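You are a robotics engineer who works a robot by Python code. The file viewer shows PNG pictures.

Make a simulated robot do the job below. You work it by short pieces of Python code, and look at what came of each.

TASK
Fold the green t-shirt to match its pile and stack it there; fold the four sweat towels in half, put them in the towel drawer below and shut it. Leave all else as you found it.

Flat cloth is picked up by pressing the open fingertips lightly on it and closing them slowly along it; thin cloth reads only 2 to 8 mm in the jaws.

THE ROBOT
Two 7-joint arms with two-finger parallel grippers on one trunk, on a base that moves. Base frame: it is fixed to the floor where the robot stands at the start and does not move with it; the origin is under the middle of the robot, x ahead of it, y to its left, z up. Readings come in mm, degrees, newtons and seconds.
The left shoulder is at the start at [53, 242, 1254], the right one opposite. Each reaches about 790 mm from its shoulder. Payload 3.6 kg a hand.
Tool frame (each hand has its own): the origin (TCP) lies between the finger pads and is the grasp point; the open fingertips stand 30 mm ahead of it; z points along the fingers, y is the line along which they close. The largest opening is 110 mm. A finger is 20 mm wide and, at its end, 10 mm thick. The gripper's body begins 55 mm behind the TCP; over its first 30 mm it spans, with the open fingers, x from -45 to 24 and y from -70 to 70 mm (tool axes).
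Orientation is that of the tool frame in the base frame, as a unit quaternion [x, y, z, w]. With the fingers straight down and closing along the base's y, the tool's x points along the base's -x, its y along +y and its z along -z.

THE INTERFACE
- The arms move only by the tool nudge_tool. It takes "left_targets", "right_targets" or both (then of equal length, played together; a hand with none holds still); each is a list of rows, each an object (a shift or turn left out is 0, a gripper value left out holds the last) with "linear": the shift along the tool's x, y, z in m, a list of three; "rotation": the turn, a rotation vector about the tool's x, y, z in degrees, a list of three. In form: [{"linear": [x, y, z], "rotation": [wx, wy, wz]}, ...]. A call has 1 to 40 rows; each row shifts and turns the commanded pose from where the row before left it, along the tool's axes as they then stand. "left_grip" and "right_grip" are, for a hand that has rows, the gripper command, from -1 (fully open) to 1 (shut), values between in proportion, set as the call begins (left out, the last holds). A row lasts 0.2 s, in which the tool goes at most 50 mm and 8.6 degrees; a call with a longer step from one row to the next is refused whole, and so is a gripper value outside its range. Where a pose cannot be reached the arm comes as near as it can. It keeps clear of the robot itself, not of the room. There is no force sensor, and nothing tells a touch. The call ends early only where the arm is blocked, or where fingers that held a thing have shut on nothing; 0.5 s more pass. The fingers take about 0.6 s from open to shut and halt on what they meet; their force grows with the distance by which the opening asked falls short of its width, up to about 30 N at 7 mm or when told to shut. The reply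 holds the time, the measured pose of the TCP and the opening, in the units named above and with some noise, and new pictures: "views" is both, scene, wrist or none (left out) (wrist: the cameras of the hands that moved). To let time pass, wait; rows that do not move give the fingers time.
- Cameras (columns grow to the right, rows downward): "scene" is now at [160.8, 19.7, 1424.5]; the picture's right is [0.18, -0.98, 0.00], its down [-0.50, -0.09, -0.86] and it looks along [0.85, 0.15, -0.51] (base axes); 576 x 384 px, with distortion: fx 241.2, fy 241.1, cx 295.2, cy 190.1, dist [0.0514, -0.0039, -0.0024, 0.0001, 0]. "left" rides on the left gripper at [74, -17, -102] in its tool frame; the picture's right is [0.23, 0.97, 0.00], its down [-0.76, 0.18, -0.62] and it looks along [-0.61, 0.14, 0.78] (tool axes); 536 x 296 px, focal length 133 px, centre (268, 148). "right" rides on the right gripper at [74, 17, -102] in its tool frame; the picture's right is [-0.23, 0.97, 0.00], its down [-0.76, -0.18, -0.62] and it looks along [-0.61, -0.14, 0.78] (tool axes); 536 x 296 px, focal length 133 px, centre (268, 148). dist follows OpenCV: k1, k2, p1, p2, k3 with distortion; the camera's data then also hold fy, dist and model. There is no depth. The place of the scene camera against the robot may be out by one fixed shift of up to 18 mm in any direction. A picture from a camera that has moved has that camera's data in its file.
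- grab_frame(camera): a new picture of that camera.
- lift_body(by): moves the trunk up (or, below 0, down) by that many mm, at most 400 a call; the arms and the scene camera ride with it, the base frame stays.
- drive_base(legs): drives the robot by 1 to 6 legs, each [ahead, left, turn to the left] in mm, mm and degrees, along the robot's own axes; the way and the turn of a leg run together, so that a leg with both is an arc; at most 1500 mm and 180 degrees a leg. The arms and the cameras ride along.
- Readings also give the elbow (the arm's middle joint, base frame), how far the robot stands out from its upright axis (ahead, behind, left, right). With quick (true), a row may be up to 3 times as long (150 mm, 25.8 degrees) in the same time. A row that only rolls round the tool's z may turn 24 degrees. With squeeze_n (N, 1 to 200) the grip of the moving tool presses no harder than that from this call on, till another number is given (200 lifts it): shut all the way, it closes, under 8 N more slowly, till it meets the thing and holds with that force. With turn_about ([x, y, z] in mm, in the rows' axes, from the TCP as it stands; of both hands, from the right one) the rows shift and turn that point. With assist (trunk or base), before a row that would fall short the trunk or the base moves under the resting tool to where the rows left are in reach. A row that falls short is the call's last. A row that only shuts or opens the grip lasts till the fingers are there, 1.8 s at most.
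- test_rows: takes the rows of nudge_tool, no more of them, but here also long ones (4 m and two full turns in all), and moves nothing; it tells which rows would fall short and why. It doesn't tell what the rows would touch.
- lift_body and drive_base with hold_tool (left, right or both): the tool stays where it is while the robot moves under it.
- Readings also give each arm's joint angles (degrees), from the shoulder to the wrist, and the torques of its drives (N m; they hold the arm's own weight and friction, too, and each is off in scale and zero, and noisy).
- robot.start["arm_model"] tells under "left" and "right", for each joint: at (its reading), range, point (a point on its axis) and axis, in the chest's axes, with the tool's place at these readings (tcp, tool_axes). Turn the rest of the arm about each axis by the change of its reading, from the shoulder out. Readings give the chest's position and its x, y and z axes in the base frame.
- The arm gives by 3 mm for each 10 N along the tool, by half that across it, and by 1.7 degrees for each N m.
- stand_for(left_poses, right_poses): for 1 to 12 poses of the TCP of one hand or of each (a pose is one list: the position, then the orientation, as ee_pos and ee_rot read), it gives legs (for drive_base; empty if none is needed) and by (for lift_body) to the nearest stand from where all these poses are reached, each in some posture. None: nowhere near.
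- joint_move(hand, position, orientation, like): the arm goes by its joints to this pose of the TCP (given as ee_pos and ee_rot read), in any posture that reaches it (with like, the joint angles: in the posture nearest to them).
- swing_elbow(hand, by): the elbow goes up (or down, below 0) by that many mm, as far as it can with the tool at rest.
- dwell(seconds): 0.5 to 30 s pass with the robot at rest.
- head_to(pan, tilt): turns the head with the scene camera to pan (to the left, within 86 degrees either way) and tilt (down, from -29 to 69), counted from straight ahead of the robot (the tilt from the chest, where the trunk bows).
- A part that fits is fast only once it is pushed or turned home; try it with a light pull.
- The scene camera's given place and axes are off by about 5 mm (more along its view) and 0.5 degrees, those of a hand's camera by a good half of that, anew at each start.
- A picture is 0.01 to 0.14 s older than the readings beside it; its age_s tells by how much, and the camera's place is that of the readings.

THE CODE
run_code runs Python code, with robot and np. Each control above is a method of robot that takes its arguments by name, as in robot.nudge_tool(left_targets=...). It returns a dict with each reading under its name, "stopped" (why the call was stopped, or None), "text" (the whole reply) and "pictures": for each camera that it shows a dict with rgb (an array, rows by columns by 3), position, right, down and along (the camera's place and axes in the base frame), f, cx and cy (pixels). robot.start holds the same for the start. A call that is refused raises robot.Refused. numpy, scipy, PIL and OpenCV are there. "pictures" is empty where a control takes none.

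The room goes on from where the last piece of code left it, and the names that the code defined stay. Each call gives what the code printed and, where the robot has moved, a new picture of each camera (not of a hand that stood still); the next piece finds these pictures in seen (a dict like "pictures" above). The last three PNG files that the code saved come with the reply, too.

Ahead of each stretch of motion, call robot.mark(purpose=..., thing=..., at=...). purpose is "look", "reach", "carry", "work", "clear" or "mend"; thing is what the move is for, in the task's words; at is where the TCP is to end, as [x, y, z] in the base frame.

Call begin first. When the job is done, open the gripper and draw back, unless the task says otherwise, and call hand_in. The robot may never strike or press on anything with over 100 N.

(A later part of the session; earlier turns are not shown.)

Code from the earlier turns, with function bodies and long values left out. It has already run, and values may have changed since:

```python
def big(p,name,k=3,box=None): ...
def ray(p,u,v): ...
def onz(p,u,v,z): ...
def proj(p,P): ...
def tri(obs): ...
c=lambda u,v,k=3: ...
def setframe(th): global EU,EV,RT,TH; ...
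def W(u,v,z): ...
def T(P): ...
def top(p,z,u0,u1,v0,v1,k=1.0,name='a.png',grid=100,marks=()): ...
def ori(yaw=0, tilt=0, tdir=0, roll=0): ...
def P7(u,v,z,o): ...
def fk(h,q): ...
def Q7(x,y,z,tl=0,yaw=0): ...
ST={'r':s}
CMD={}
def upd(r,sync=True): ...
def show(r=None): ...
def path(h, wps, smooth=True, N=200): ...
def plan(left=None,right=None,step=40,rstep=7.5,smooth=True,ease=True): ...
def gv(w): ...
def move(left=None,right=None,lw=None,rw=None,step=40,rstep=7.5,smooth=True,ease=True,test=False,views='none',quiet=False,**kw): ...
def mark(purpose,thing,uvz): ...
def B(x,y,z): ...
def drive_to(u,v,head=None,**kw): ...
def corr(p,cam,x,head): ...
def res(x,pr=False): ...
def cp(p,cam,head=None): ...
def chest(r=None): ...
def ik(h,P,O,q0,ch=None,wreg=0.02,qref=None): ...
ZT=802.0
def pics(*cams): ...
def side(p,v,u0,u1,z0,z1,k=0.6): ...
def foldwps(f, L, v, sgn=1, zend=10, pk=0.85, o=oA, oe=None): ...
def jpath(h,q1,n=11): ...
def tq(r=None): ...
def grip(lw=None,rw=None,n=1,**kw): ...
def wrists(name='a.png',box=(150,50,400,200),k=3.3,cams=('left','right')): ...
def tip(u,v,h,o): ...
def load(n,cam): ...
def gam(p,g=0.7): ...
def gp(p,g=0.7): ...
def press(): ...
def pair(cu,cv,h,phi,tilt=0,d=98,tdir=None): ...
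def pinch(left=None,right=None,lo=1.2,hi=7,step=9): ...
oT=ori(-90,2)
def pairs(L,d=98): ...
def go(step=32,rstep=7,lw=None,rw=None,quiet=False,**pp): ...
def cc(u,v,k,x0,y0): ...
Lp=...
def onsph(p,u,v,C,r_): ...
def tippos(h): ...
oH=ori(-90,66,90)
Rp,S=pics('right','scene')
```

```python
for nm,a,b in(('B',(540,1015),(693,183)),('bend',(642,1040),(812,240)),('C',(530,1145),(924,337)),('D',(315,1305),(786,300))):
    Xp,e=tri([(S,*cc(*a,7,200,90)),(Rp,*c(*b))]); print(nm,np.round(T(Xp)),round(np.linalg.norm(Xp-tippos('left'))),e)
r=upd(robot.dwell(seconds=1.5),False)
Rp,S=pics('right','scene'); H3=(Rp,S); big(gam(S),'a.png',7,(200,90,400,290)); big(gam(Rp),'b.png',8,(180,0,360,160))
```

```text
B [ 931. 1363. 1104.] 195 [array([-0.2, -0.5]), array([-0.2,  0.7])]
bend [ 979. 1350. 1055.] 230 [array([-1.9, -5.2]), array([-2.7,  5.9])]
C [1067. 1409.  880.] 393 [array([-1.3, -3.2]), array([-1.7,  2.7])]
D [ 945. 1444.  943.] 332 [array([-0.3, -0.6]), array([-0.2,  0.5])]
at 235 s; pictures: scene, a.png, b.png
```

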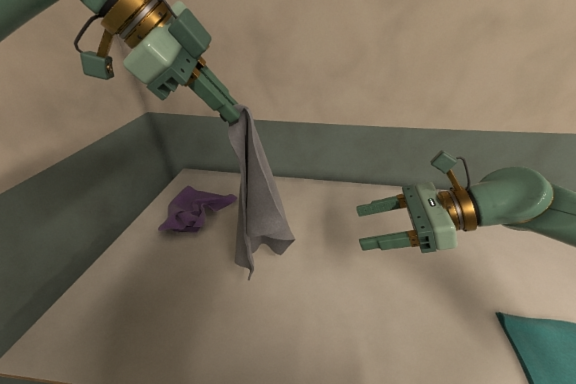

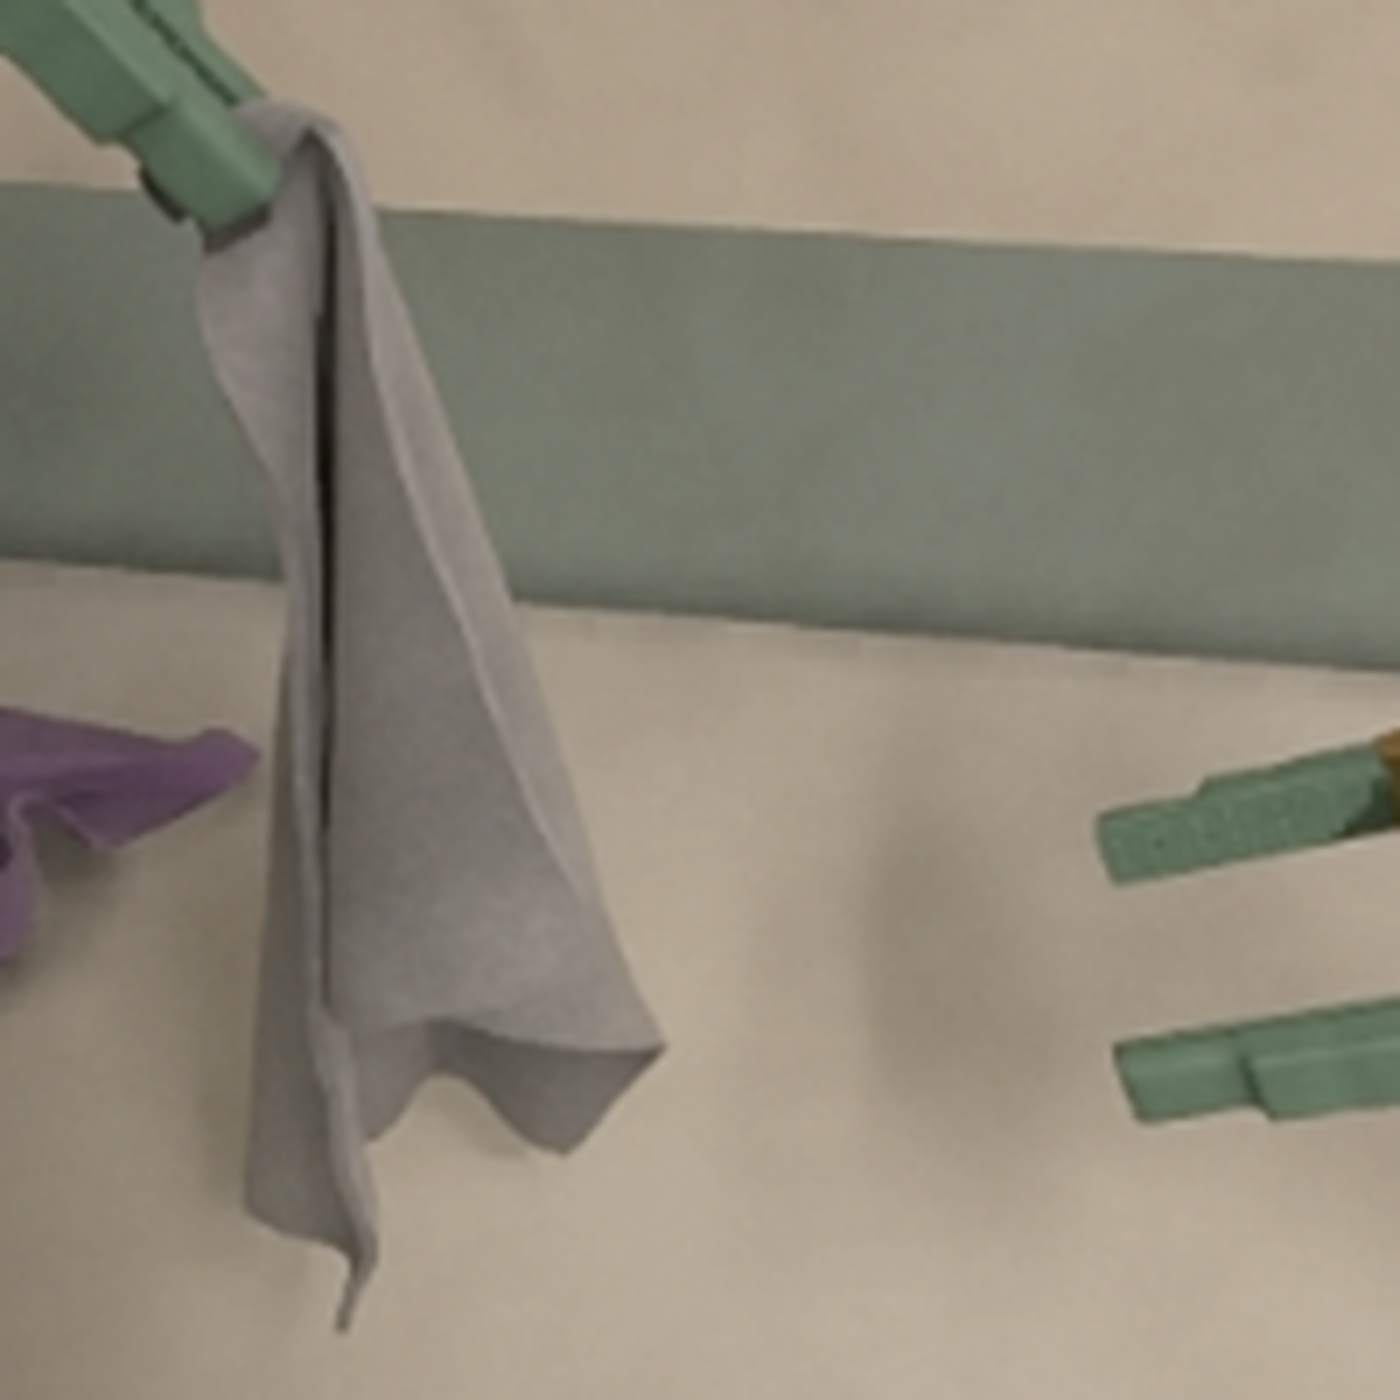

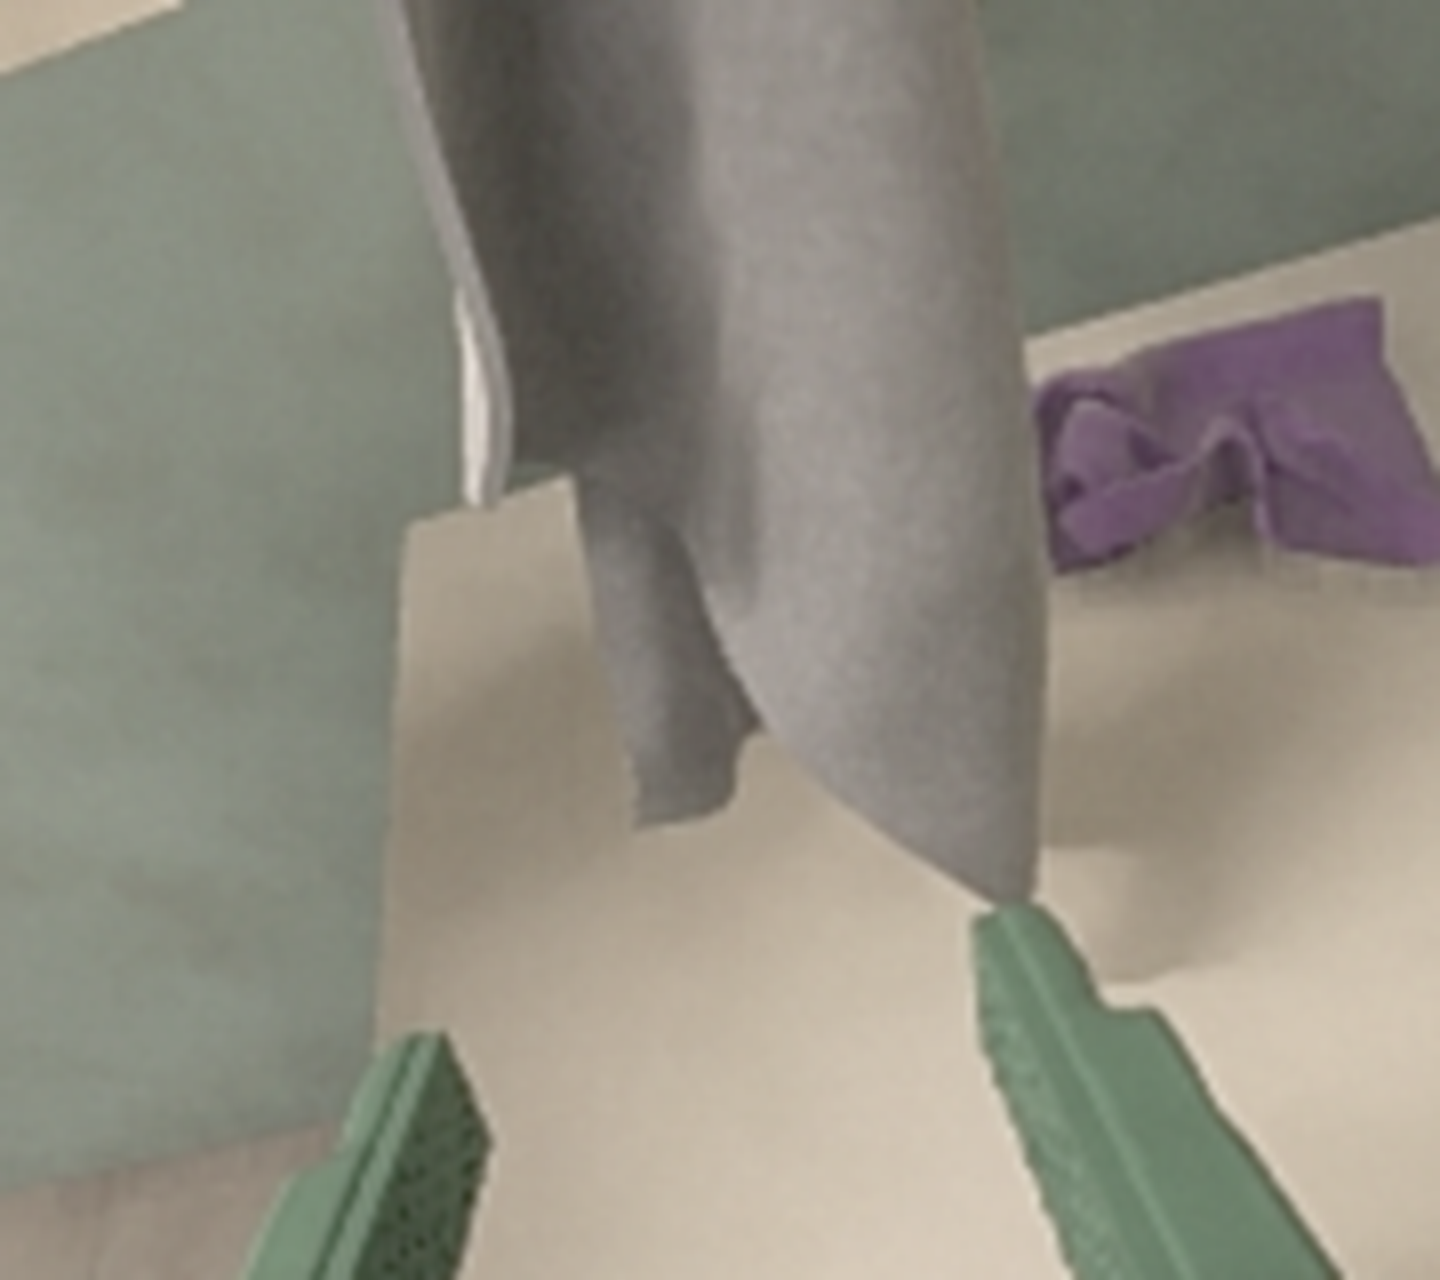

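```python
Xp,e=tri([(S,*cc(665,1047,7,200,90)),(Rp,*cc(487,505,8,180,0))]); print(np.round(T(Xp)),round(np.linalg.norm(Xp-tippos('left'))),e)
import time
fr=[]
for i in range(4):
    a,b=pics('right','scene'); fr.append((a,b)); time.sleep(0.25)
big(np.hstack([gam(b)[170:290,225:310] for a,b in fr]),'a.png',5); big(np.hstack([gam(a)[0:120,210:320] for a,b in fr]),'b.png',4)
```

```text
[ 941. 1338. 1100.] 204 [array([-2.5, -6.7]), array([-3. ,  8.2])]
at 237 s; pictures: a.png, b.png
```

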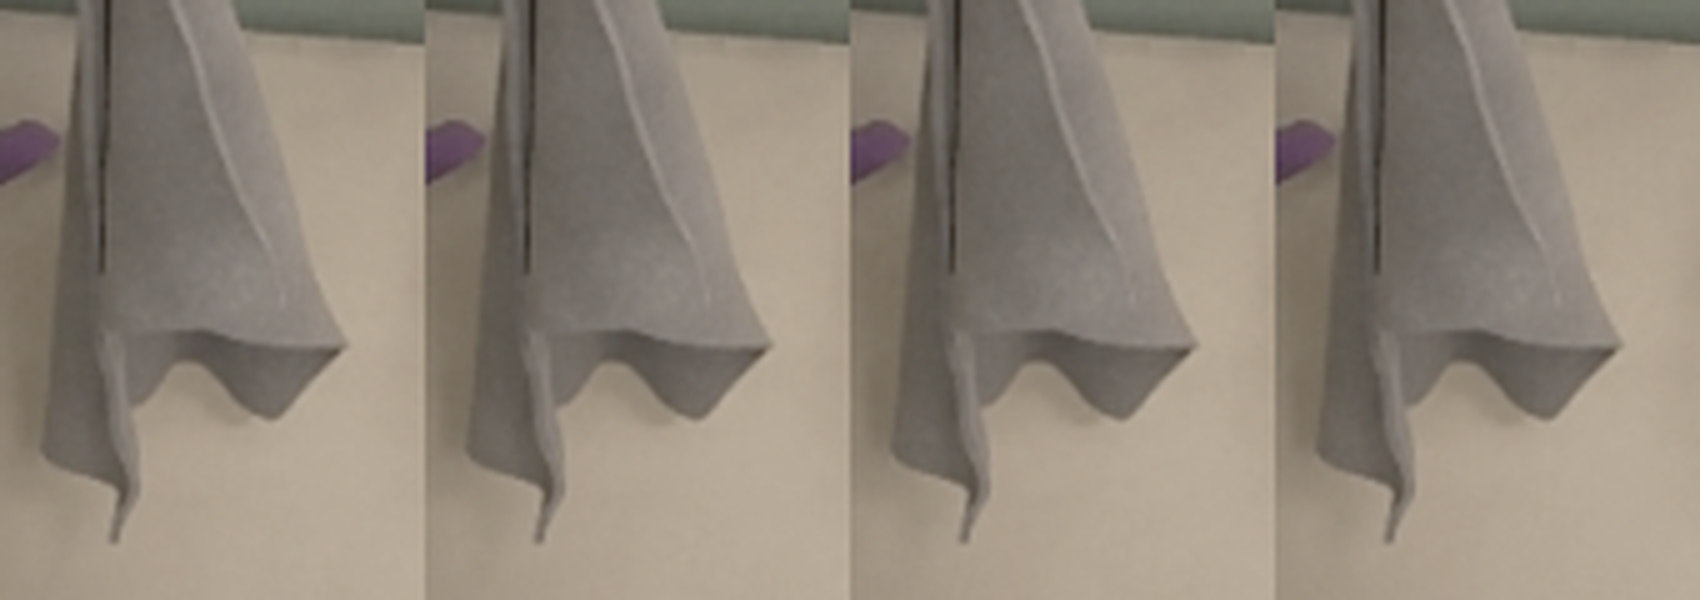

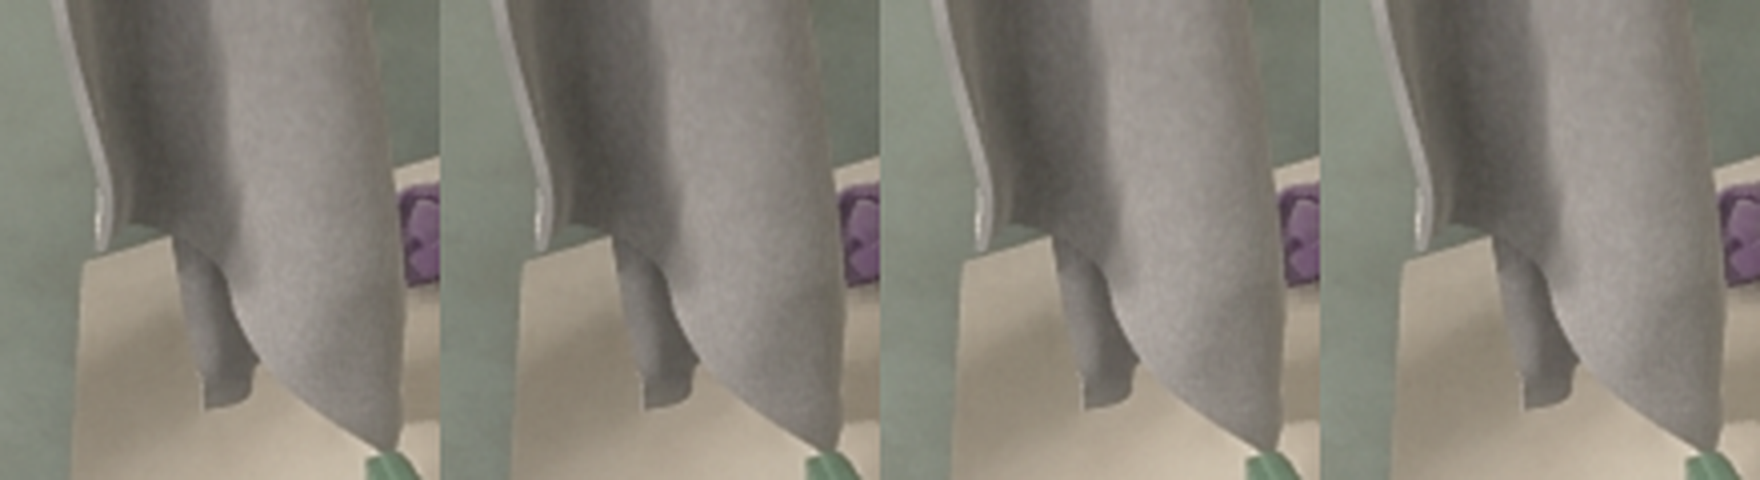

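```python
Rp,S=fr[0]
Bp,e=tri([(S,*cc(283,303,5,225,170)),(Rp,*cc(102,250,4,210,0))]); print(np.round(T(Bp)),e)
b=T(Bp); oH=ori(-90,72,90); zt=T(oH.apply([0,0,1]))
g=b+np.array([3,4,17])+28*zt
def tipz(p,o): return tip(p[0],p[1],p[2]-ZT,o)
go(right=[tipz(g-75*zt,oH),tipz(g-42*zt,oH)],rw=50,step=25)
Rp,S=pics('right','scene'); big(gam(S),'a.png',7,(200,150,400,290)); big(gam(Rp),'b.png',7,(170,20,370,190))
print(np.round(proj(Rp,[Bp,W(*g)]),1))
```

```text
[ 939. 1356. 1104.] [array([0.2, 0.3]), array([ 0.1, -0.4])]
4 rows: every row is in reach
left T [1000.8 1445.2 1293.3] cmd [1000.9 1445.5 1292.9] z [ 0.29 -0.5  -0.82] y [0.95 0.08 0.29] w 4.3 elb [ 800. 1741. 1299.] q [ 104.   47.  -64.  102.  136. -102.    2.]
right T [ 942.5 1318.5 1134.8] cmd [ 942.1 1318.3 1134.5] z [-0.    0.95 -0.31] y [1. 0. 0.] w 50.5 elb [ 828.  873. 1190.] q [ 81.  39. -83. 112. -68.  31. -51.]
base [ 521. 1289.] 10.8 chest [ 554. 1288. 1254.] pitch 5.4 out [520.0, 300.0, 530.0, 480.0] trunk [-368.0, 396.0] stopped None t 238.8
[[271.4 135.2]
 [270.5 113.8]]
at 239 s; pictures: scene, right, a.png, b.png
```

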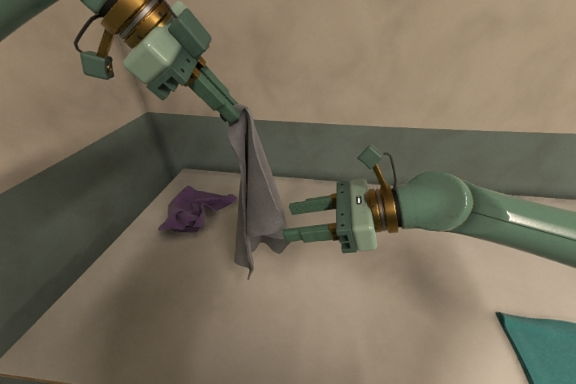

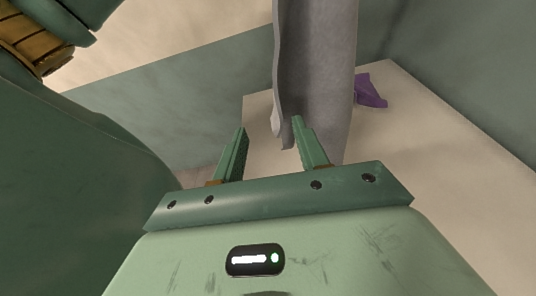

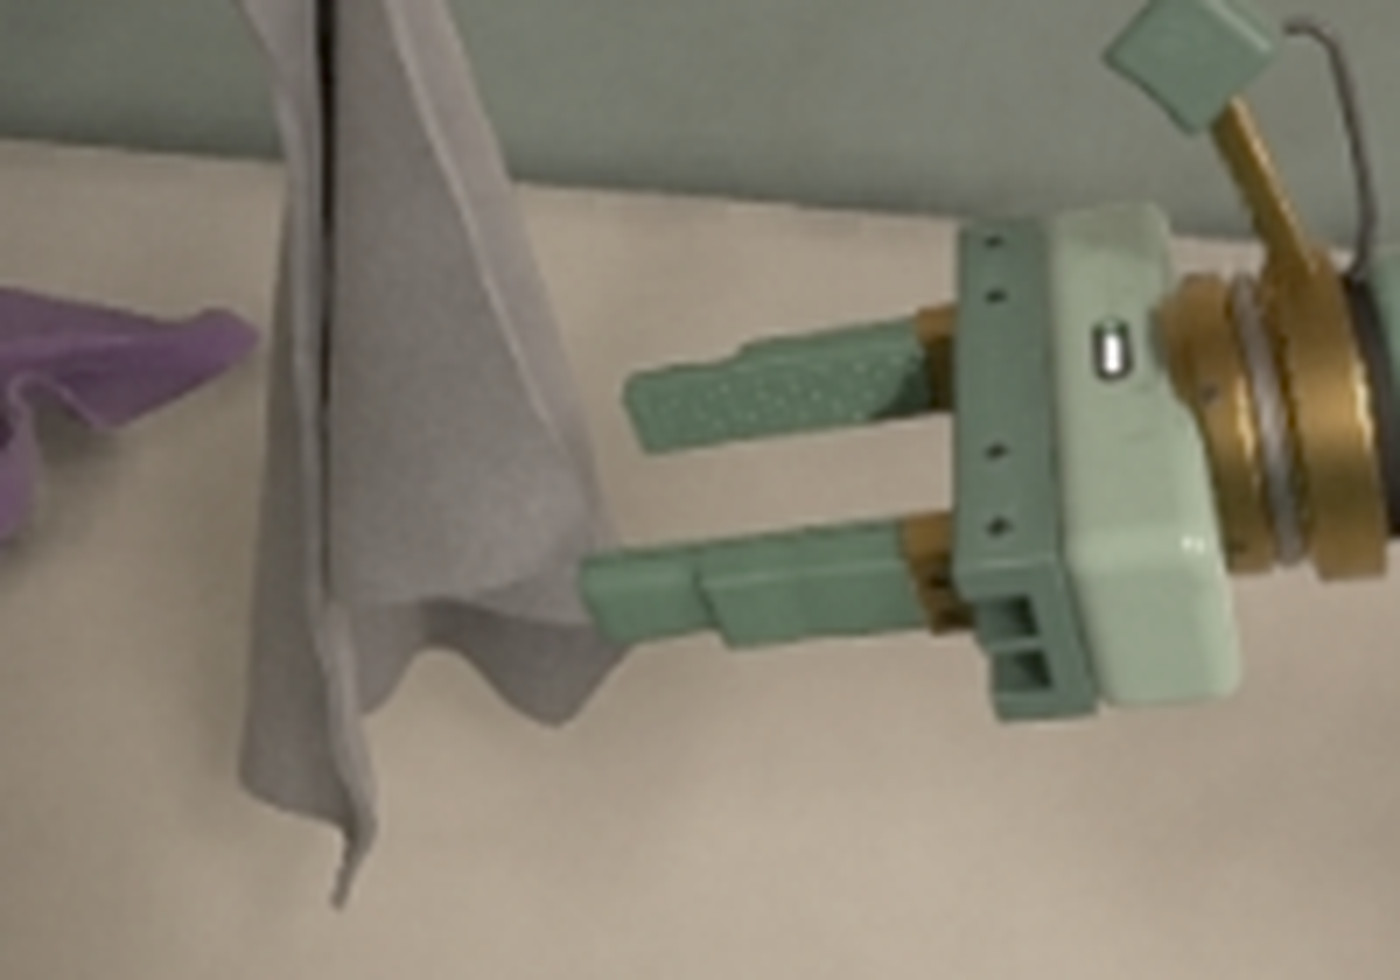

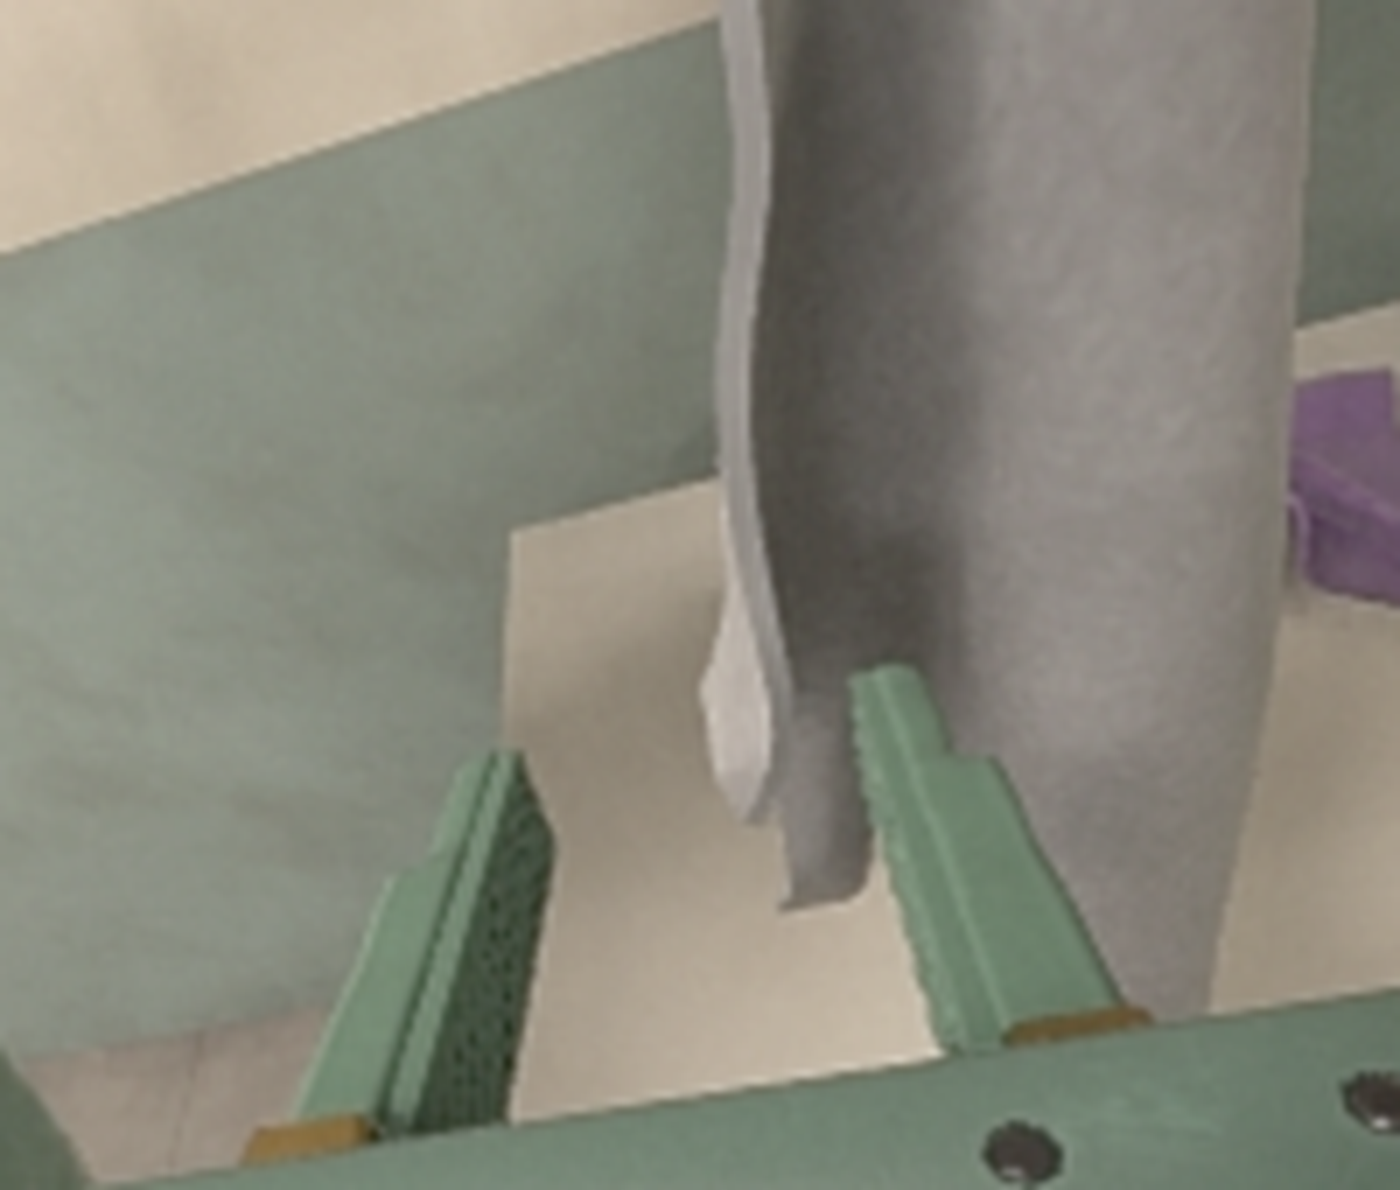

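```python
g=g+np.array([4,0,0])
go(right=[tipz(g,oH)],step=15,quiet=True)
Rp0,S0_=pics('right','scene')
grip(None,0,squeeze_n=200)
Rp,S=pics('right','scene'); big(np.hstack([gam(S0_)[150:290,200:360],gam(S)[150:290,200:360]]),'a.png',5); big(np.hstack([gam(Rp0)[20:190,190:360],gam(Rp)[20:190,190:360]]),'b.png',5)
```

```text
2 rows: every row is in reach
left T [1000.9 1445.4 1293.1] cmd [1000.9 1445.5 1292.9] z [ 0.29 -0.5  -0.82] y [0.95 0.08 0.29] w 4.3 elb [ 800. 1741. 1299.] q [ 104.   47.  -64.  102.  136. -102.    2.]
right T [ 946.1 1358.  1122. ] cmd [ 946.1 1358.3 1121.5] z [-0.    0.95 -0.31] y [1. 0. 0.] w 3.2 elb [ 848.  906. 1192.] q [ 83.  32. -88. 108. -69.  25. -48.]
base [ 521. 1289.] 10.8 chest [ 554. 1288. 1253.] pitch 5.4 out [520.0, 300.0, 530.0, 440.0] trunk [-368.0, 396.0] stopped None t 241.1
at 241 s; pictures: scene, right, a.png, b.png
```

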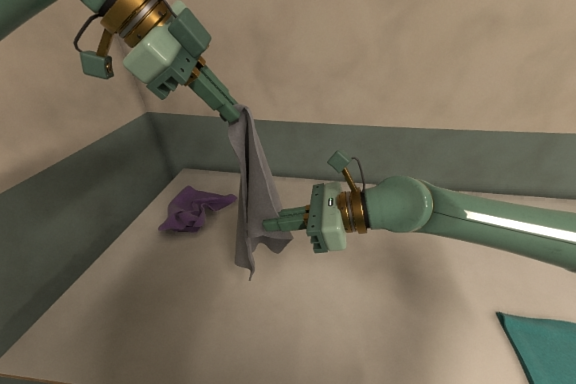

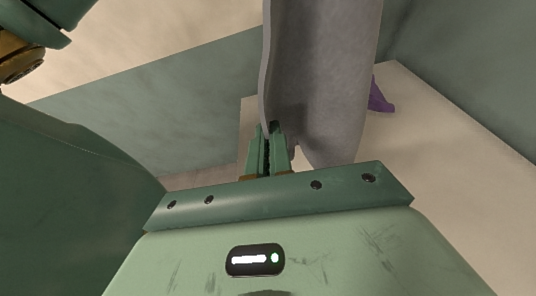

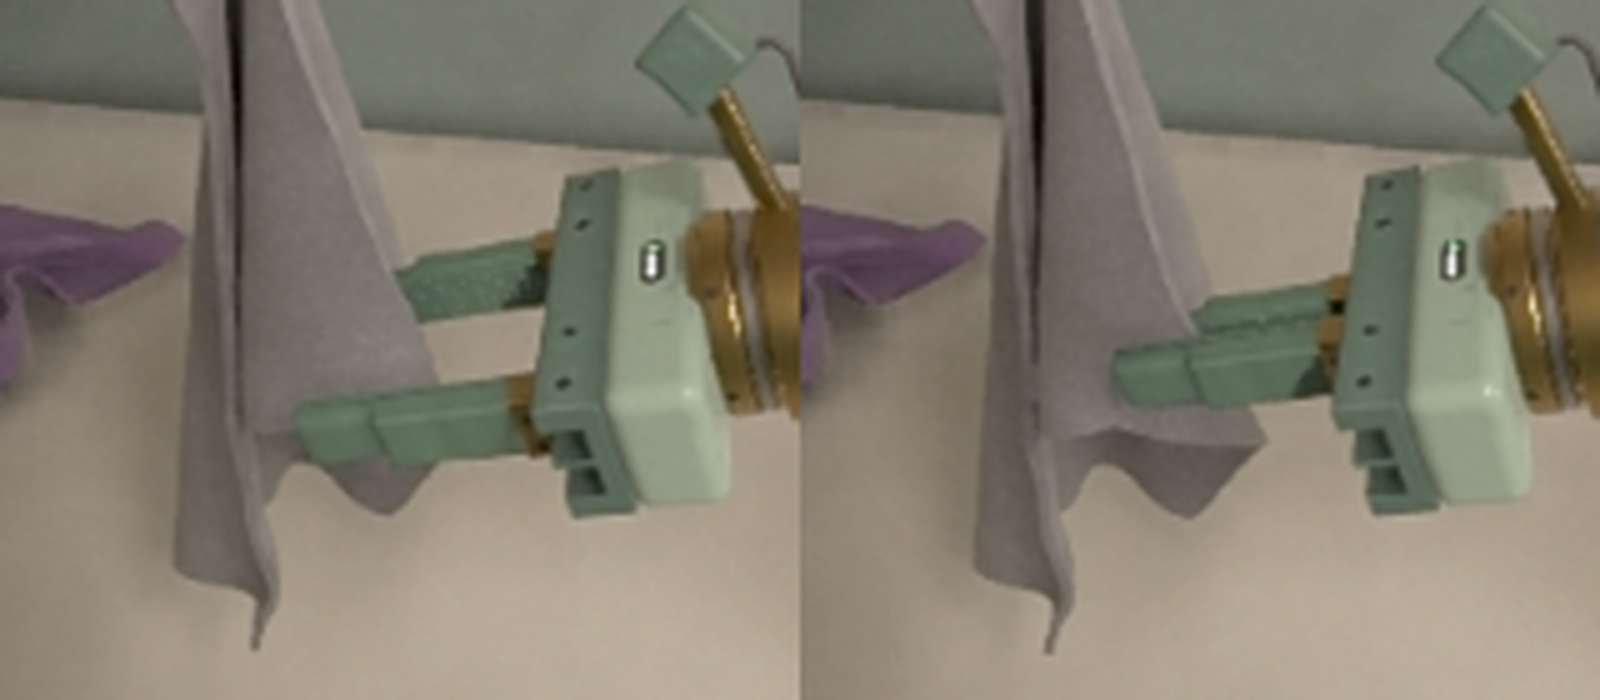

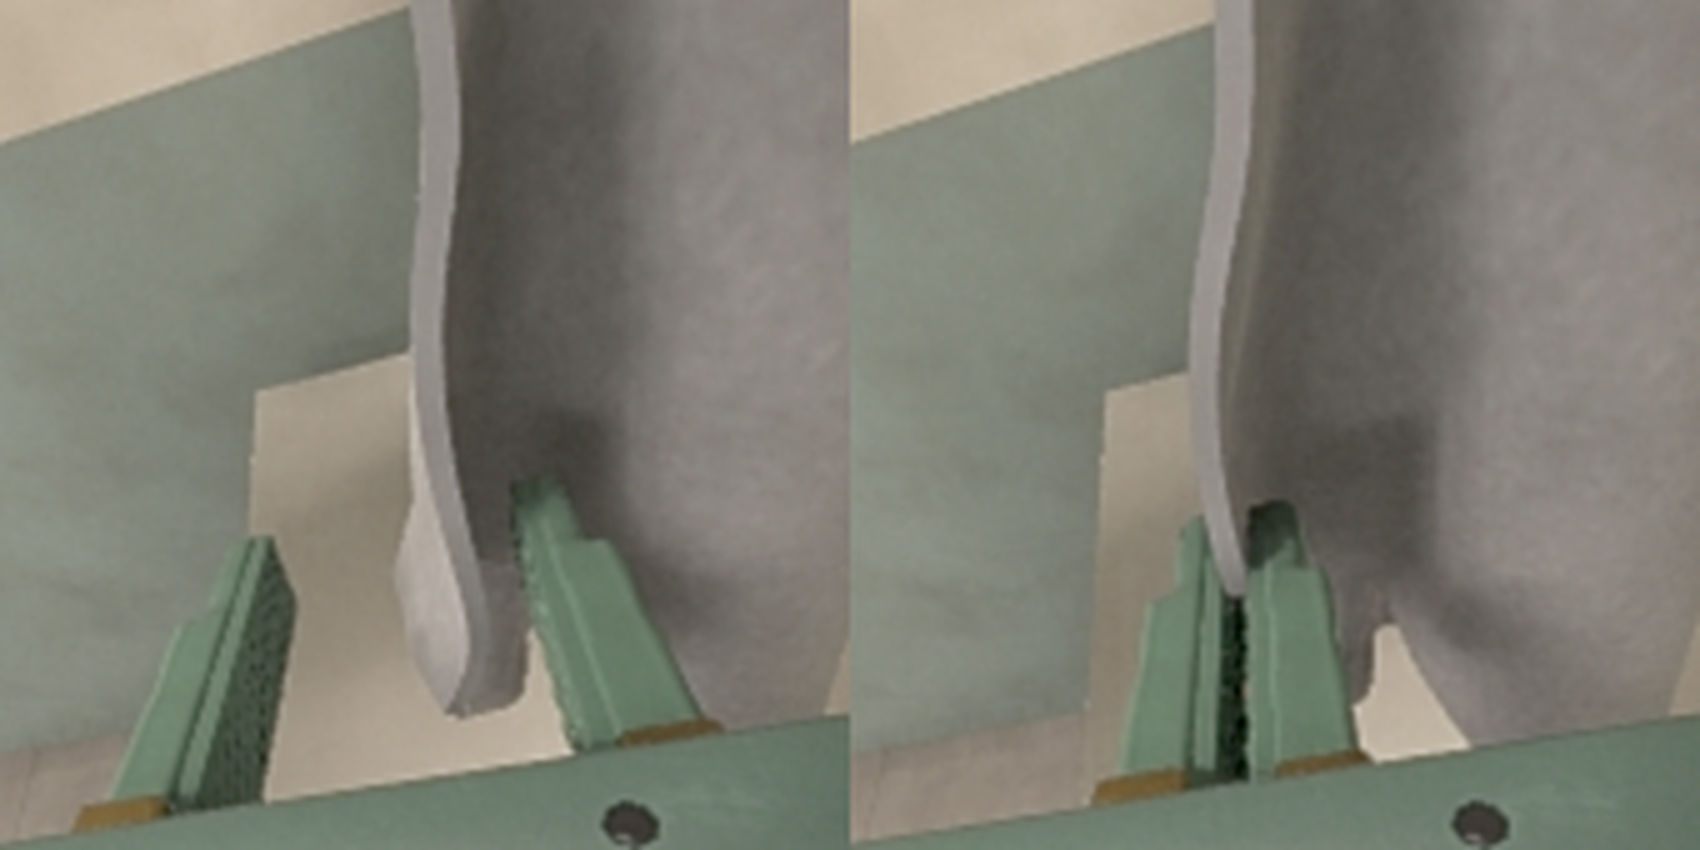

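```python
P=pics('left','right','scene')
show()
```

```text
left T [1000.9 1445.4 1293.1] cmd [1000.9 1445.5 1292.9] z [ 0.29 -0.5  -0.82] y [0.95 0.08 0.29] w 4.3 elb [ 800. 1741. 1299.] q [ 104.   47.  -64.  102.  136. -102.    2.]
right T [ 946.1 1358.  1122. ] cmd [ 946.1 1358.3 1121.5] z [-0.    0.95 -0.31] y [1. 0. 0.] w 3.2 elb [ 848.  906. 1192.] q [ 83.  32. -88. 108. -69.  25. -48.]
base [ 521. 1289.] 10.8 chest [ 554. 1288. 1253.] pitch 5.4 out [520.0, 300.0, 530.0, 440.0] trunk [-368.0, 396.0] stopped None t 241.1
at 241 s; pictures: none, as the robot has not moved
```

```python
big(P[2],'a.png',2.5)
im=np.hstack([P[0]['rgb'],P[1]['rgb']]); big(im,'b.png',1.7)
print(T(tippos('left')),T(tippos('right')),np.linalg.norm(tippos('left')-tippos('right')))
```

```text
[1009.44977369 1430.43834589 1268.38555945] [ 946.14802712 1386.80508497 1112.23975416] 174.04736449534278
at 241 s; pictures: a.png, b.png
```

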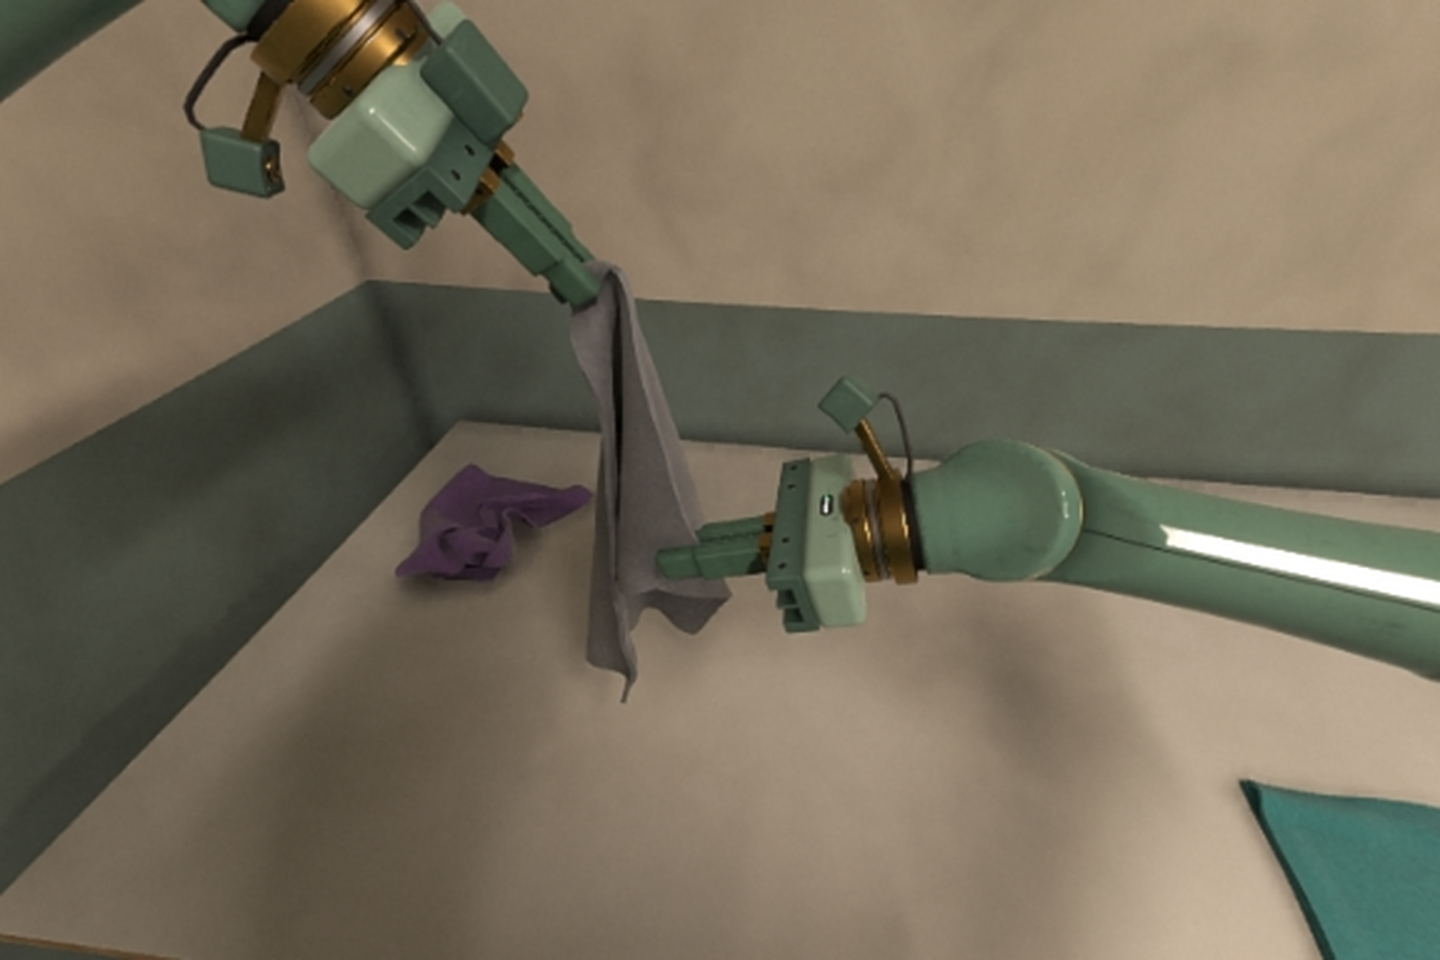

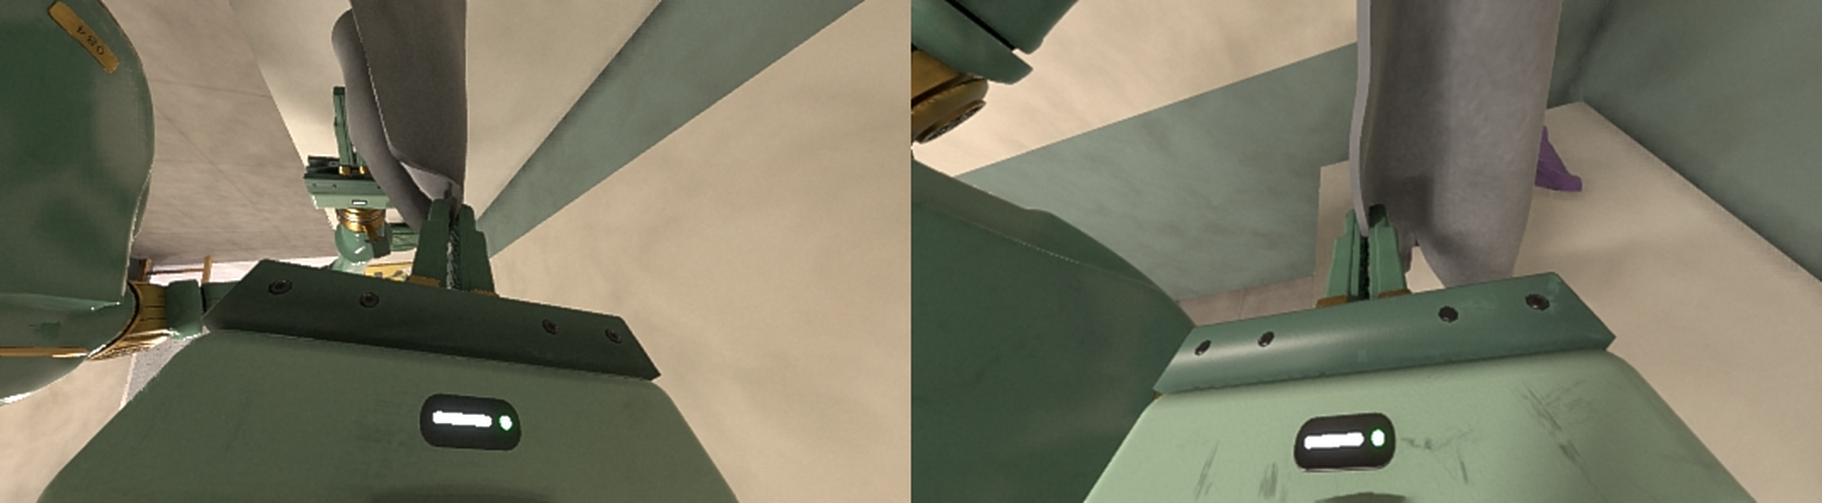

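```python
mark('work','grey sweat towel',(1085,1289,ZT+430))
L=[tip(1045,1412,445,ori(-90,30,-38)), pair(1098,1289,410,90,30,98)[0]]
Rr=[tip(1005,1280,350,ori(-90,42,62)), pair(1098,1289,410,90,30,98)[1]]
go(left=L,right=Rr,step=30,rstep=7)
robot.dwell(seconds=0.5)
P=pics('left','right','scene')
big(P[2],'a.png',2.5)
im=np.hstack([P[0]['rgb'],P[1]['rgb']]); big(im,'b.png',1.7)
```

```text
11 rows: every row is in reach
left T [1082.9 1387.5 1238.3] cmd [1083. 1387. 1238.] z [ 0.5  -0.   -0.86] y [0.86 0.   0.5 ] w 4.3 elb [ 858. 1635. 1324.] q [ 108.   24.  -80.   91.  112. -113.   11.]
right T [1083.2 1191.  1238.6] cmd [1083. 1191. 1238.] z [ 0.5  -0.   -0.87] y [0.87 0.   0.5 ] w 3.0 elb [ 806.  970. 1448.] q [ 139.   19. -123.   91.  -97.   73.  -46.]
base [ 521. 1289.] 10.8 chest [ 554. 1289. 1254.] pitch 5.4 out [590.0, 300.0, 420.0, 390.0] trunk [-368.0, 396.0] stopped None t 244.2
at 245 s; pictures: scene, right, left, a.png, b.png
```

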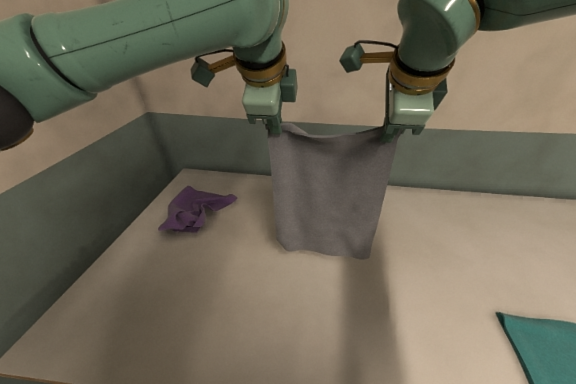

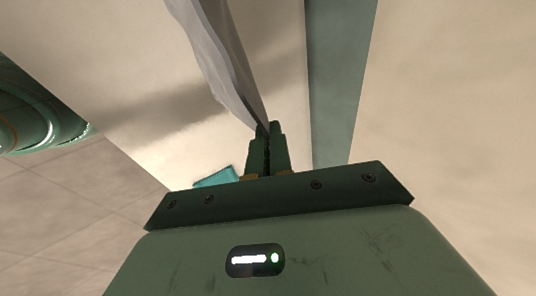

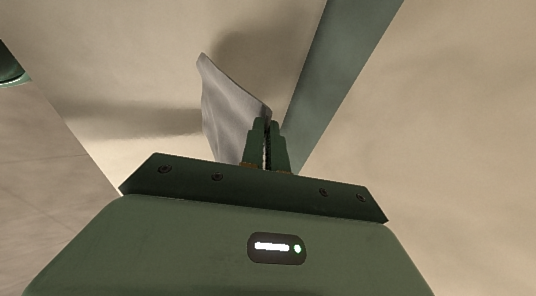

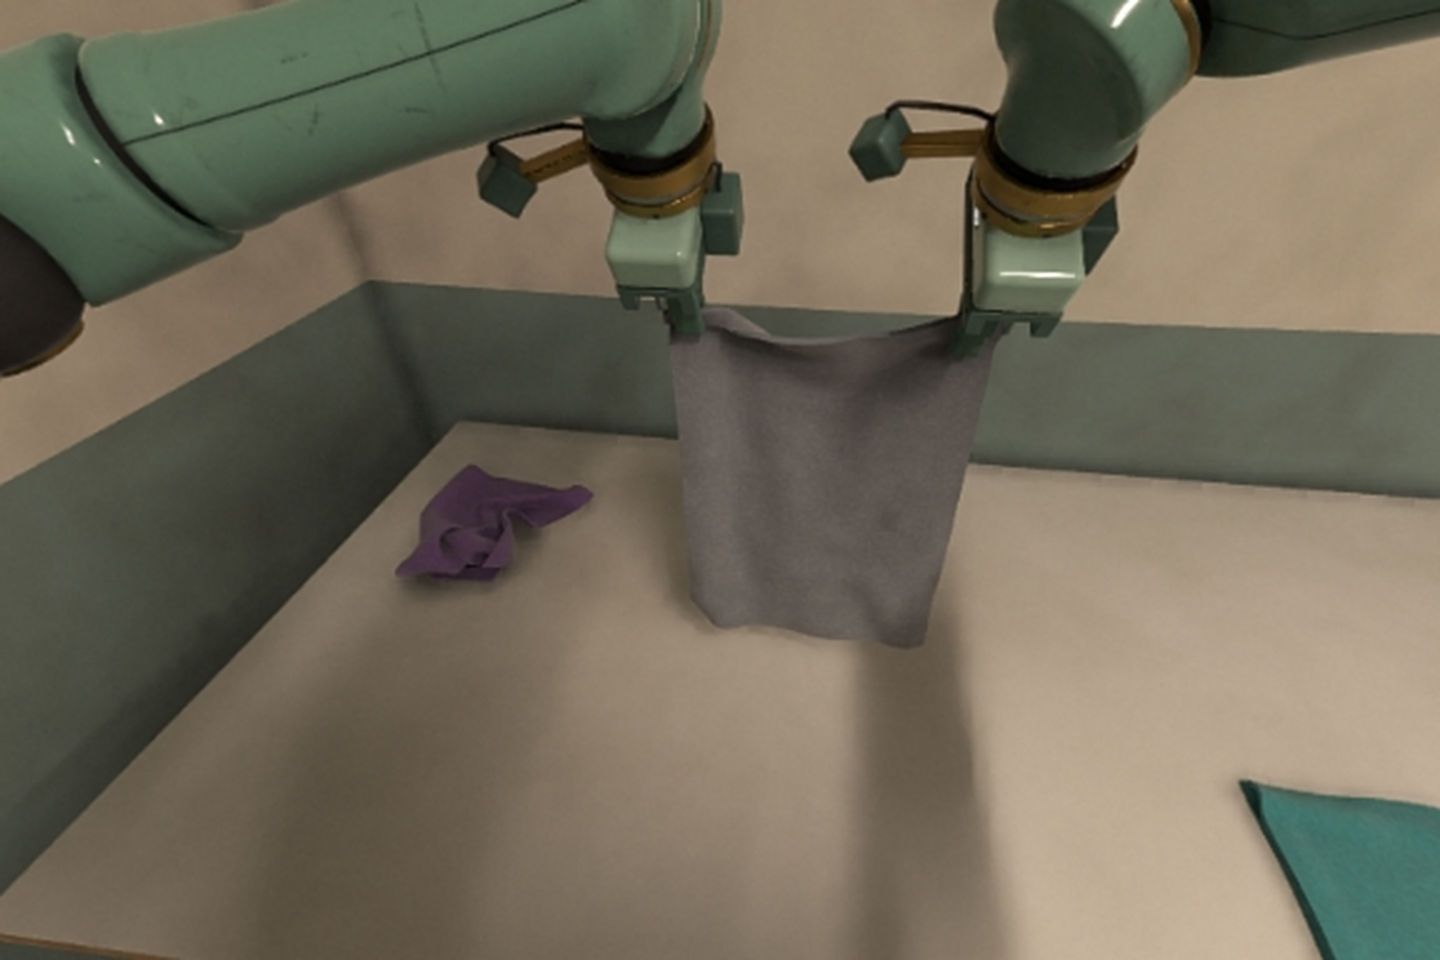

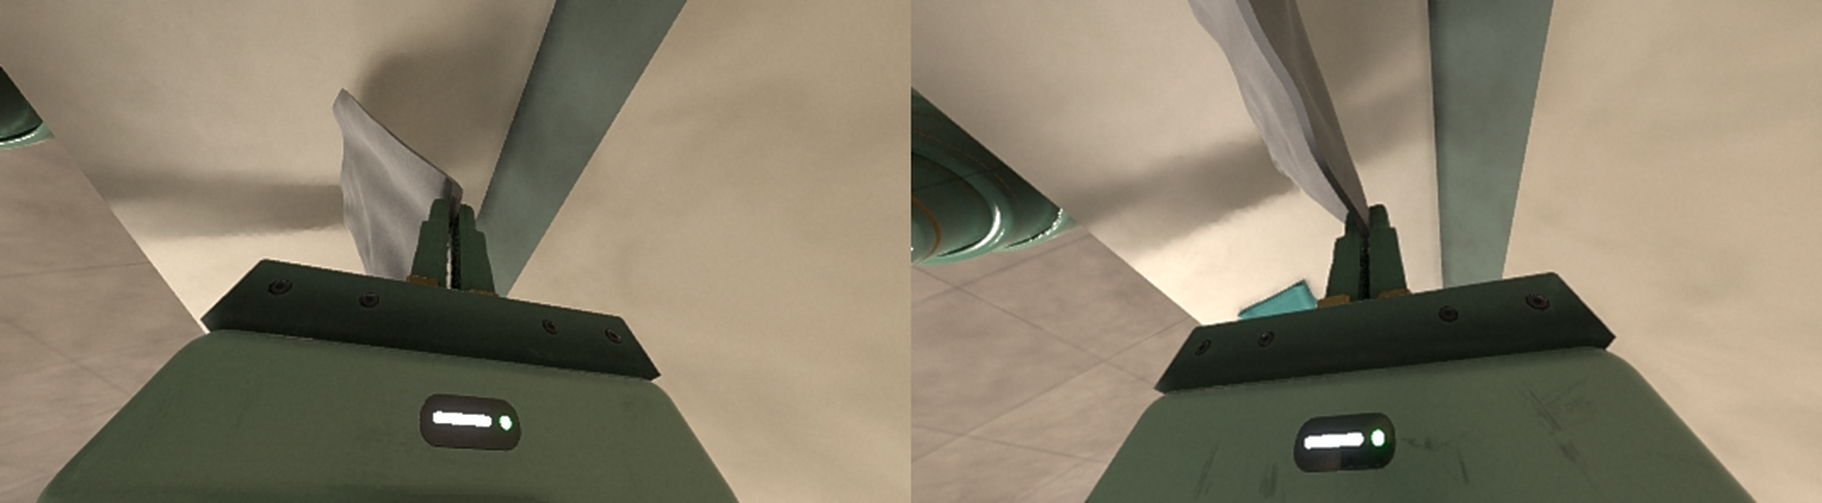

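```python
def onu(p,x,y,u):
    o,d=ray(p,x,y); oT_=T(o); dT=T(d); return oT_+dT*(u-oT_[0])/dT[0]
S=P[2]
for nm,(x,y) in dict(TL=(668,330),TR=(1008,335),sag=(810,343),ML=(680,450),MR=(972,450),BL=(692,597),BL2=(716,627),BR=(925,646),BM=(830,638)).items():
    X=onu(S,*c(x,y,2.5),1100); print(nm,np.round(X-[0,0,ZT]))
big(S,'a.png',6,(245,95,425,275))
print(proj(S,tippos('left'))*2.5,proj(S,tippos('right'))*2.5)
```

```text
TL [1100. 1412.  403.]
TR [1100. 1160.  415.]
sag [1100. 1301.  400.]
ML [1100. 1410.  287.]
MR [1100. 1161.  313.]
BL [1100. 1409.   86.]
BL2 [1100. 1383.   38.]
BR [1100. 1150.   50.]
BM [1100. 1252.   43.]
[[698.18810841 323.92883561]] [[961.62097306 339.48477202]]
at 245 s; pictures: a.png
```

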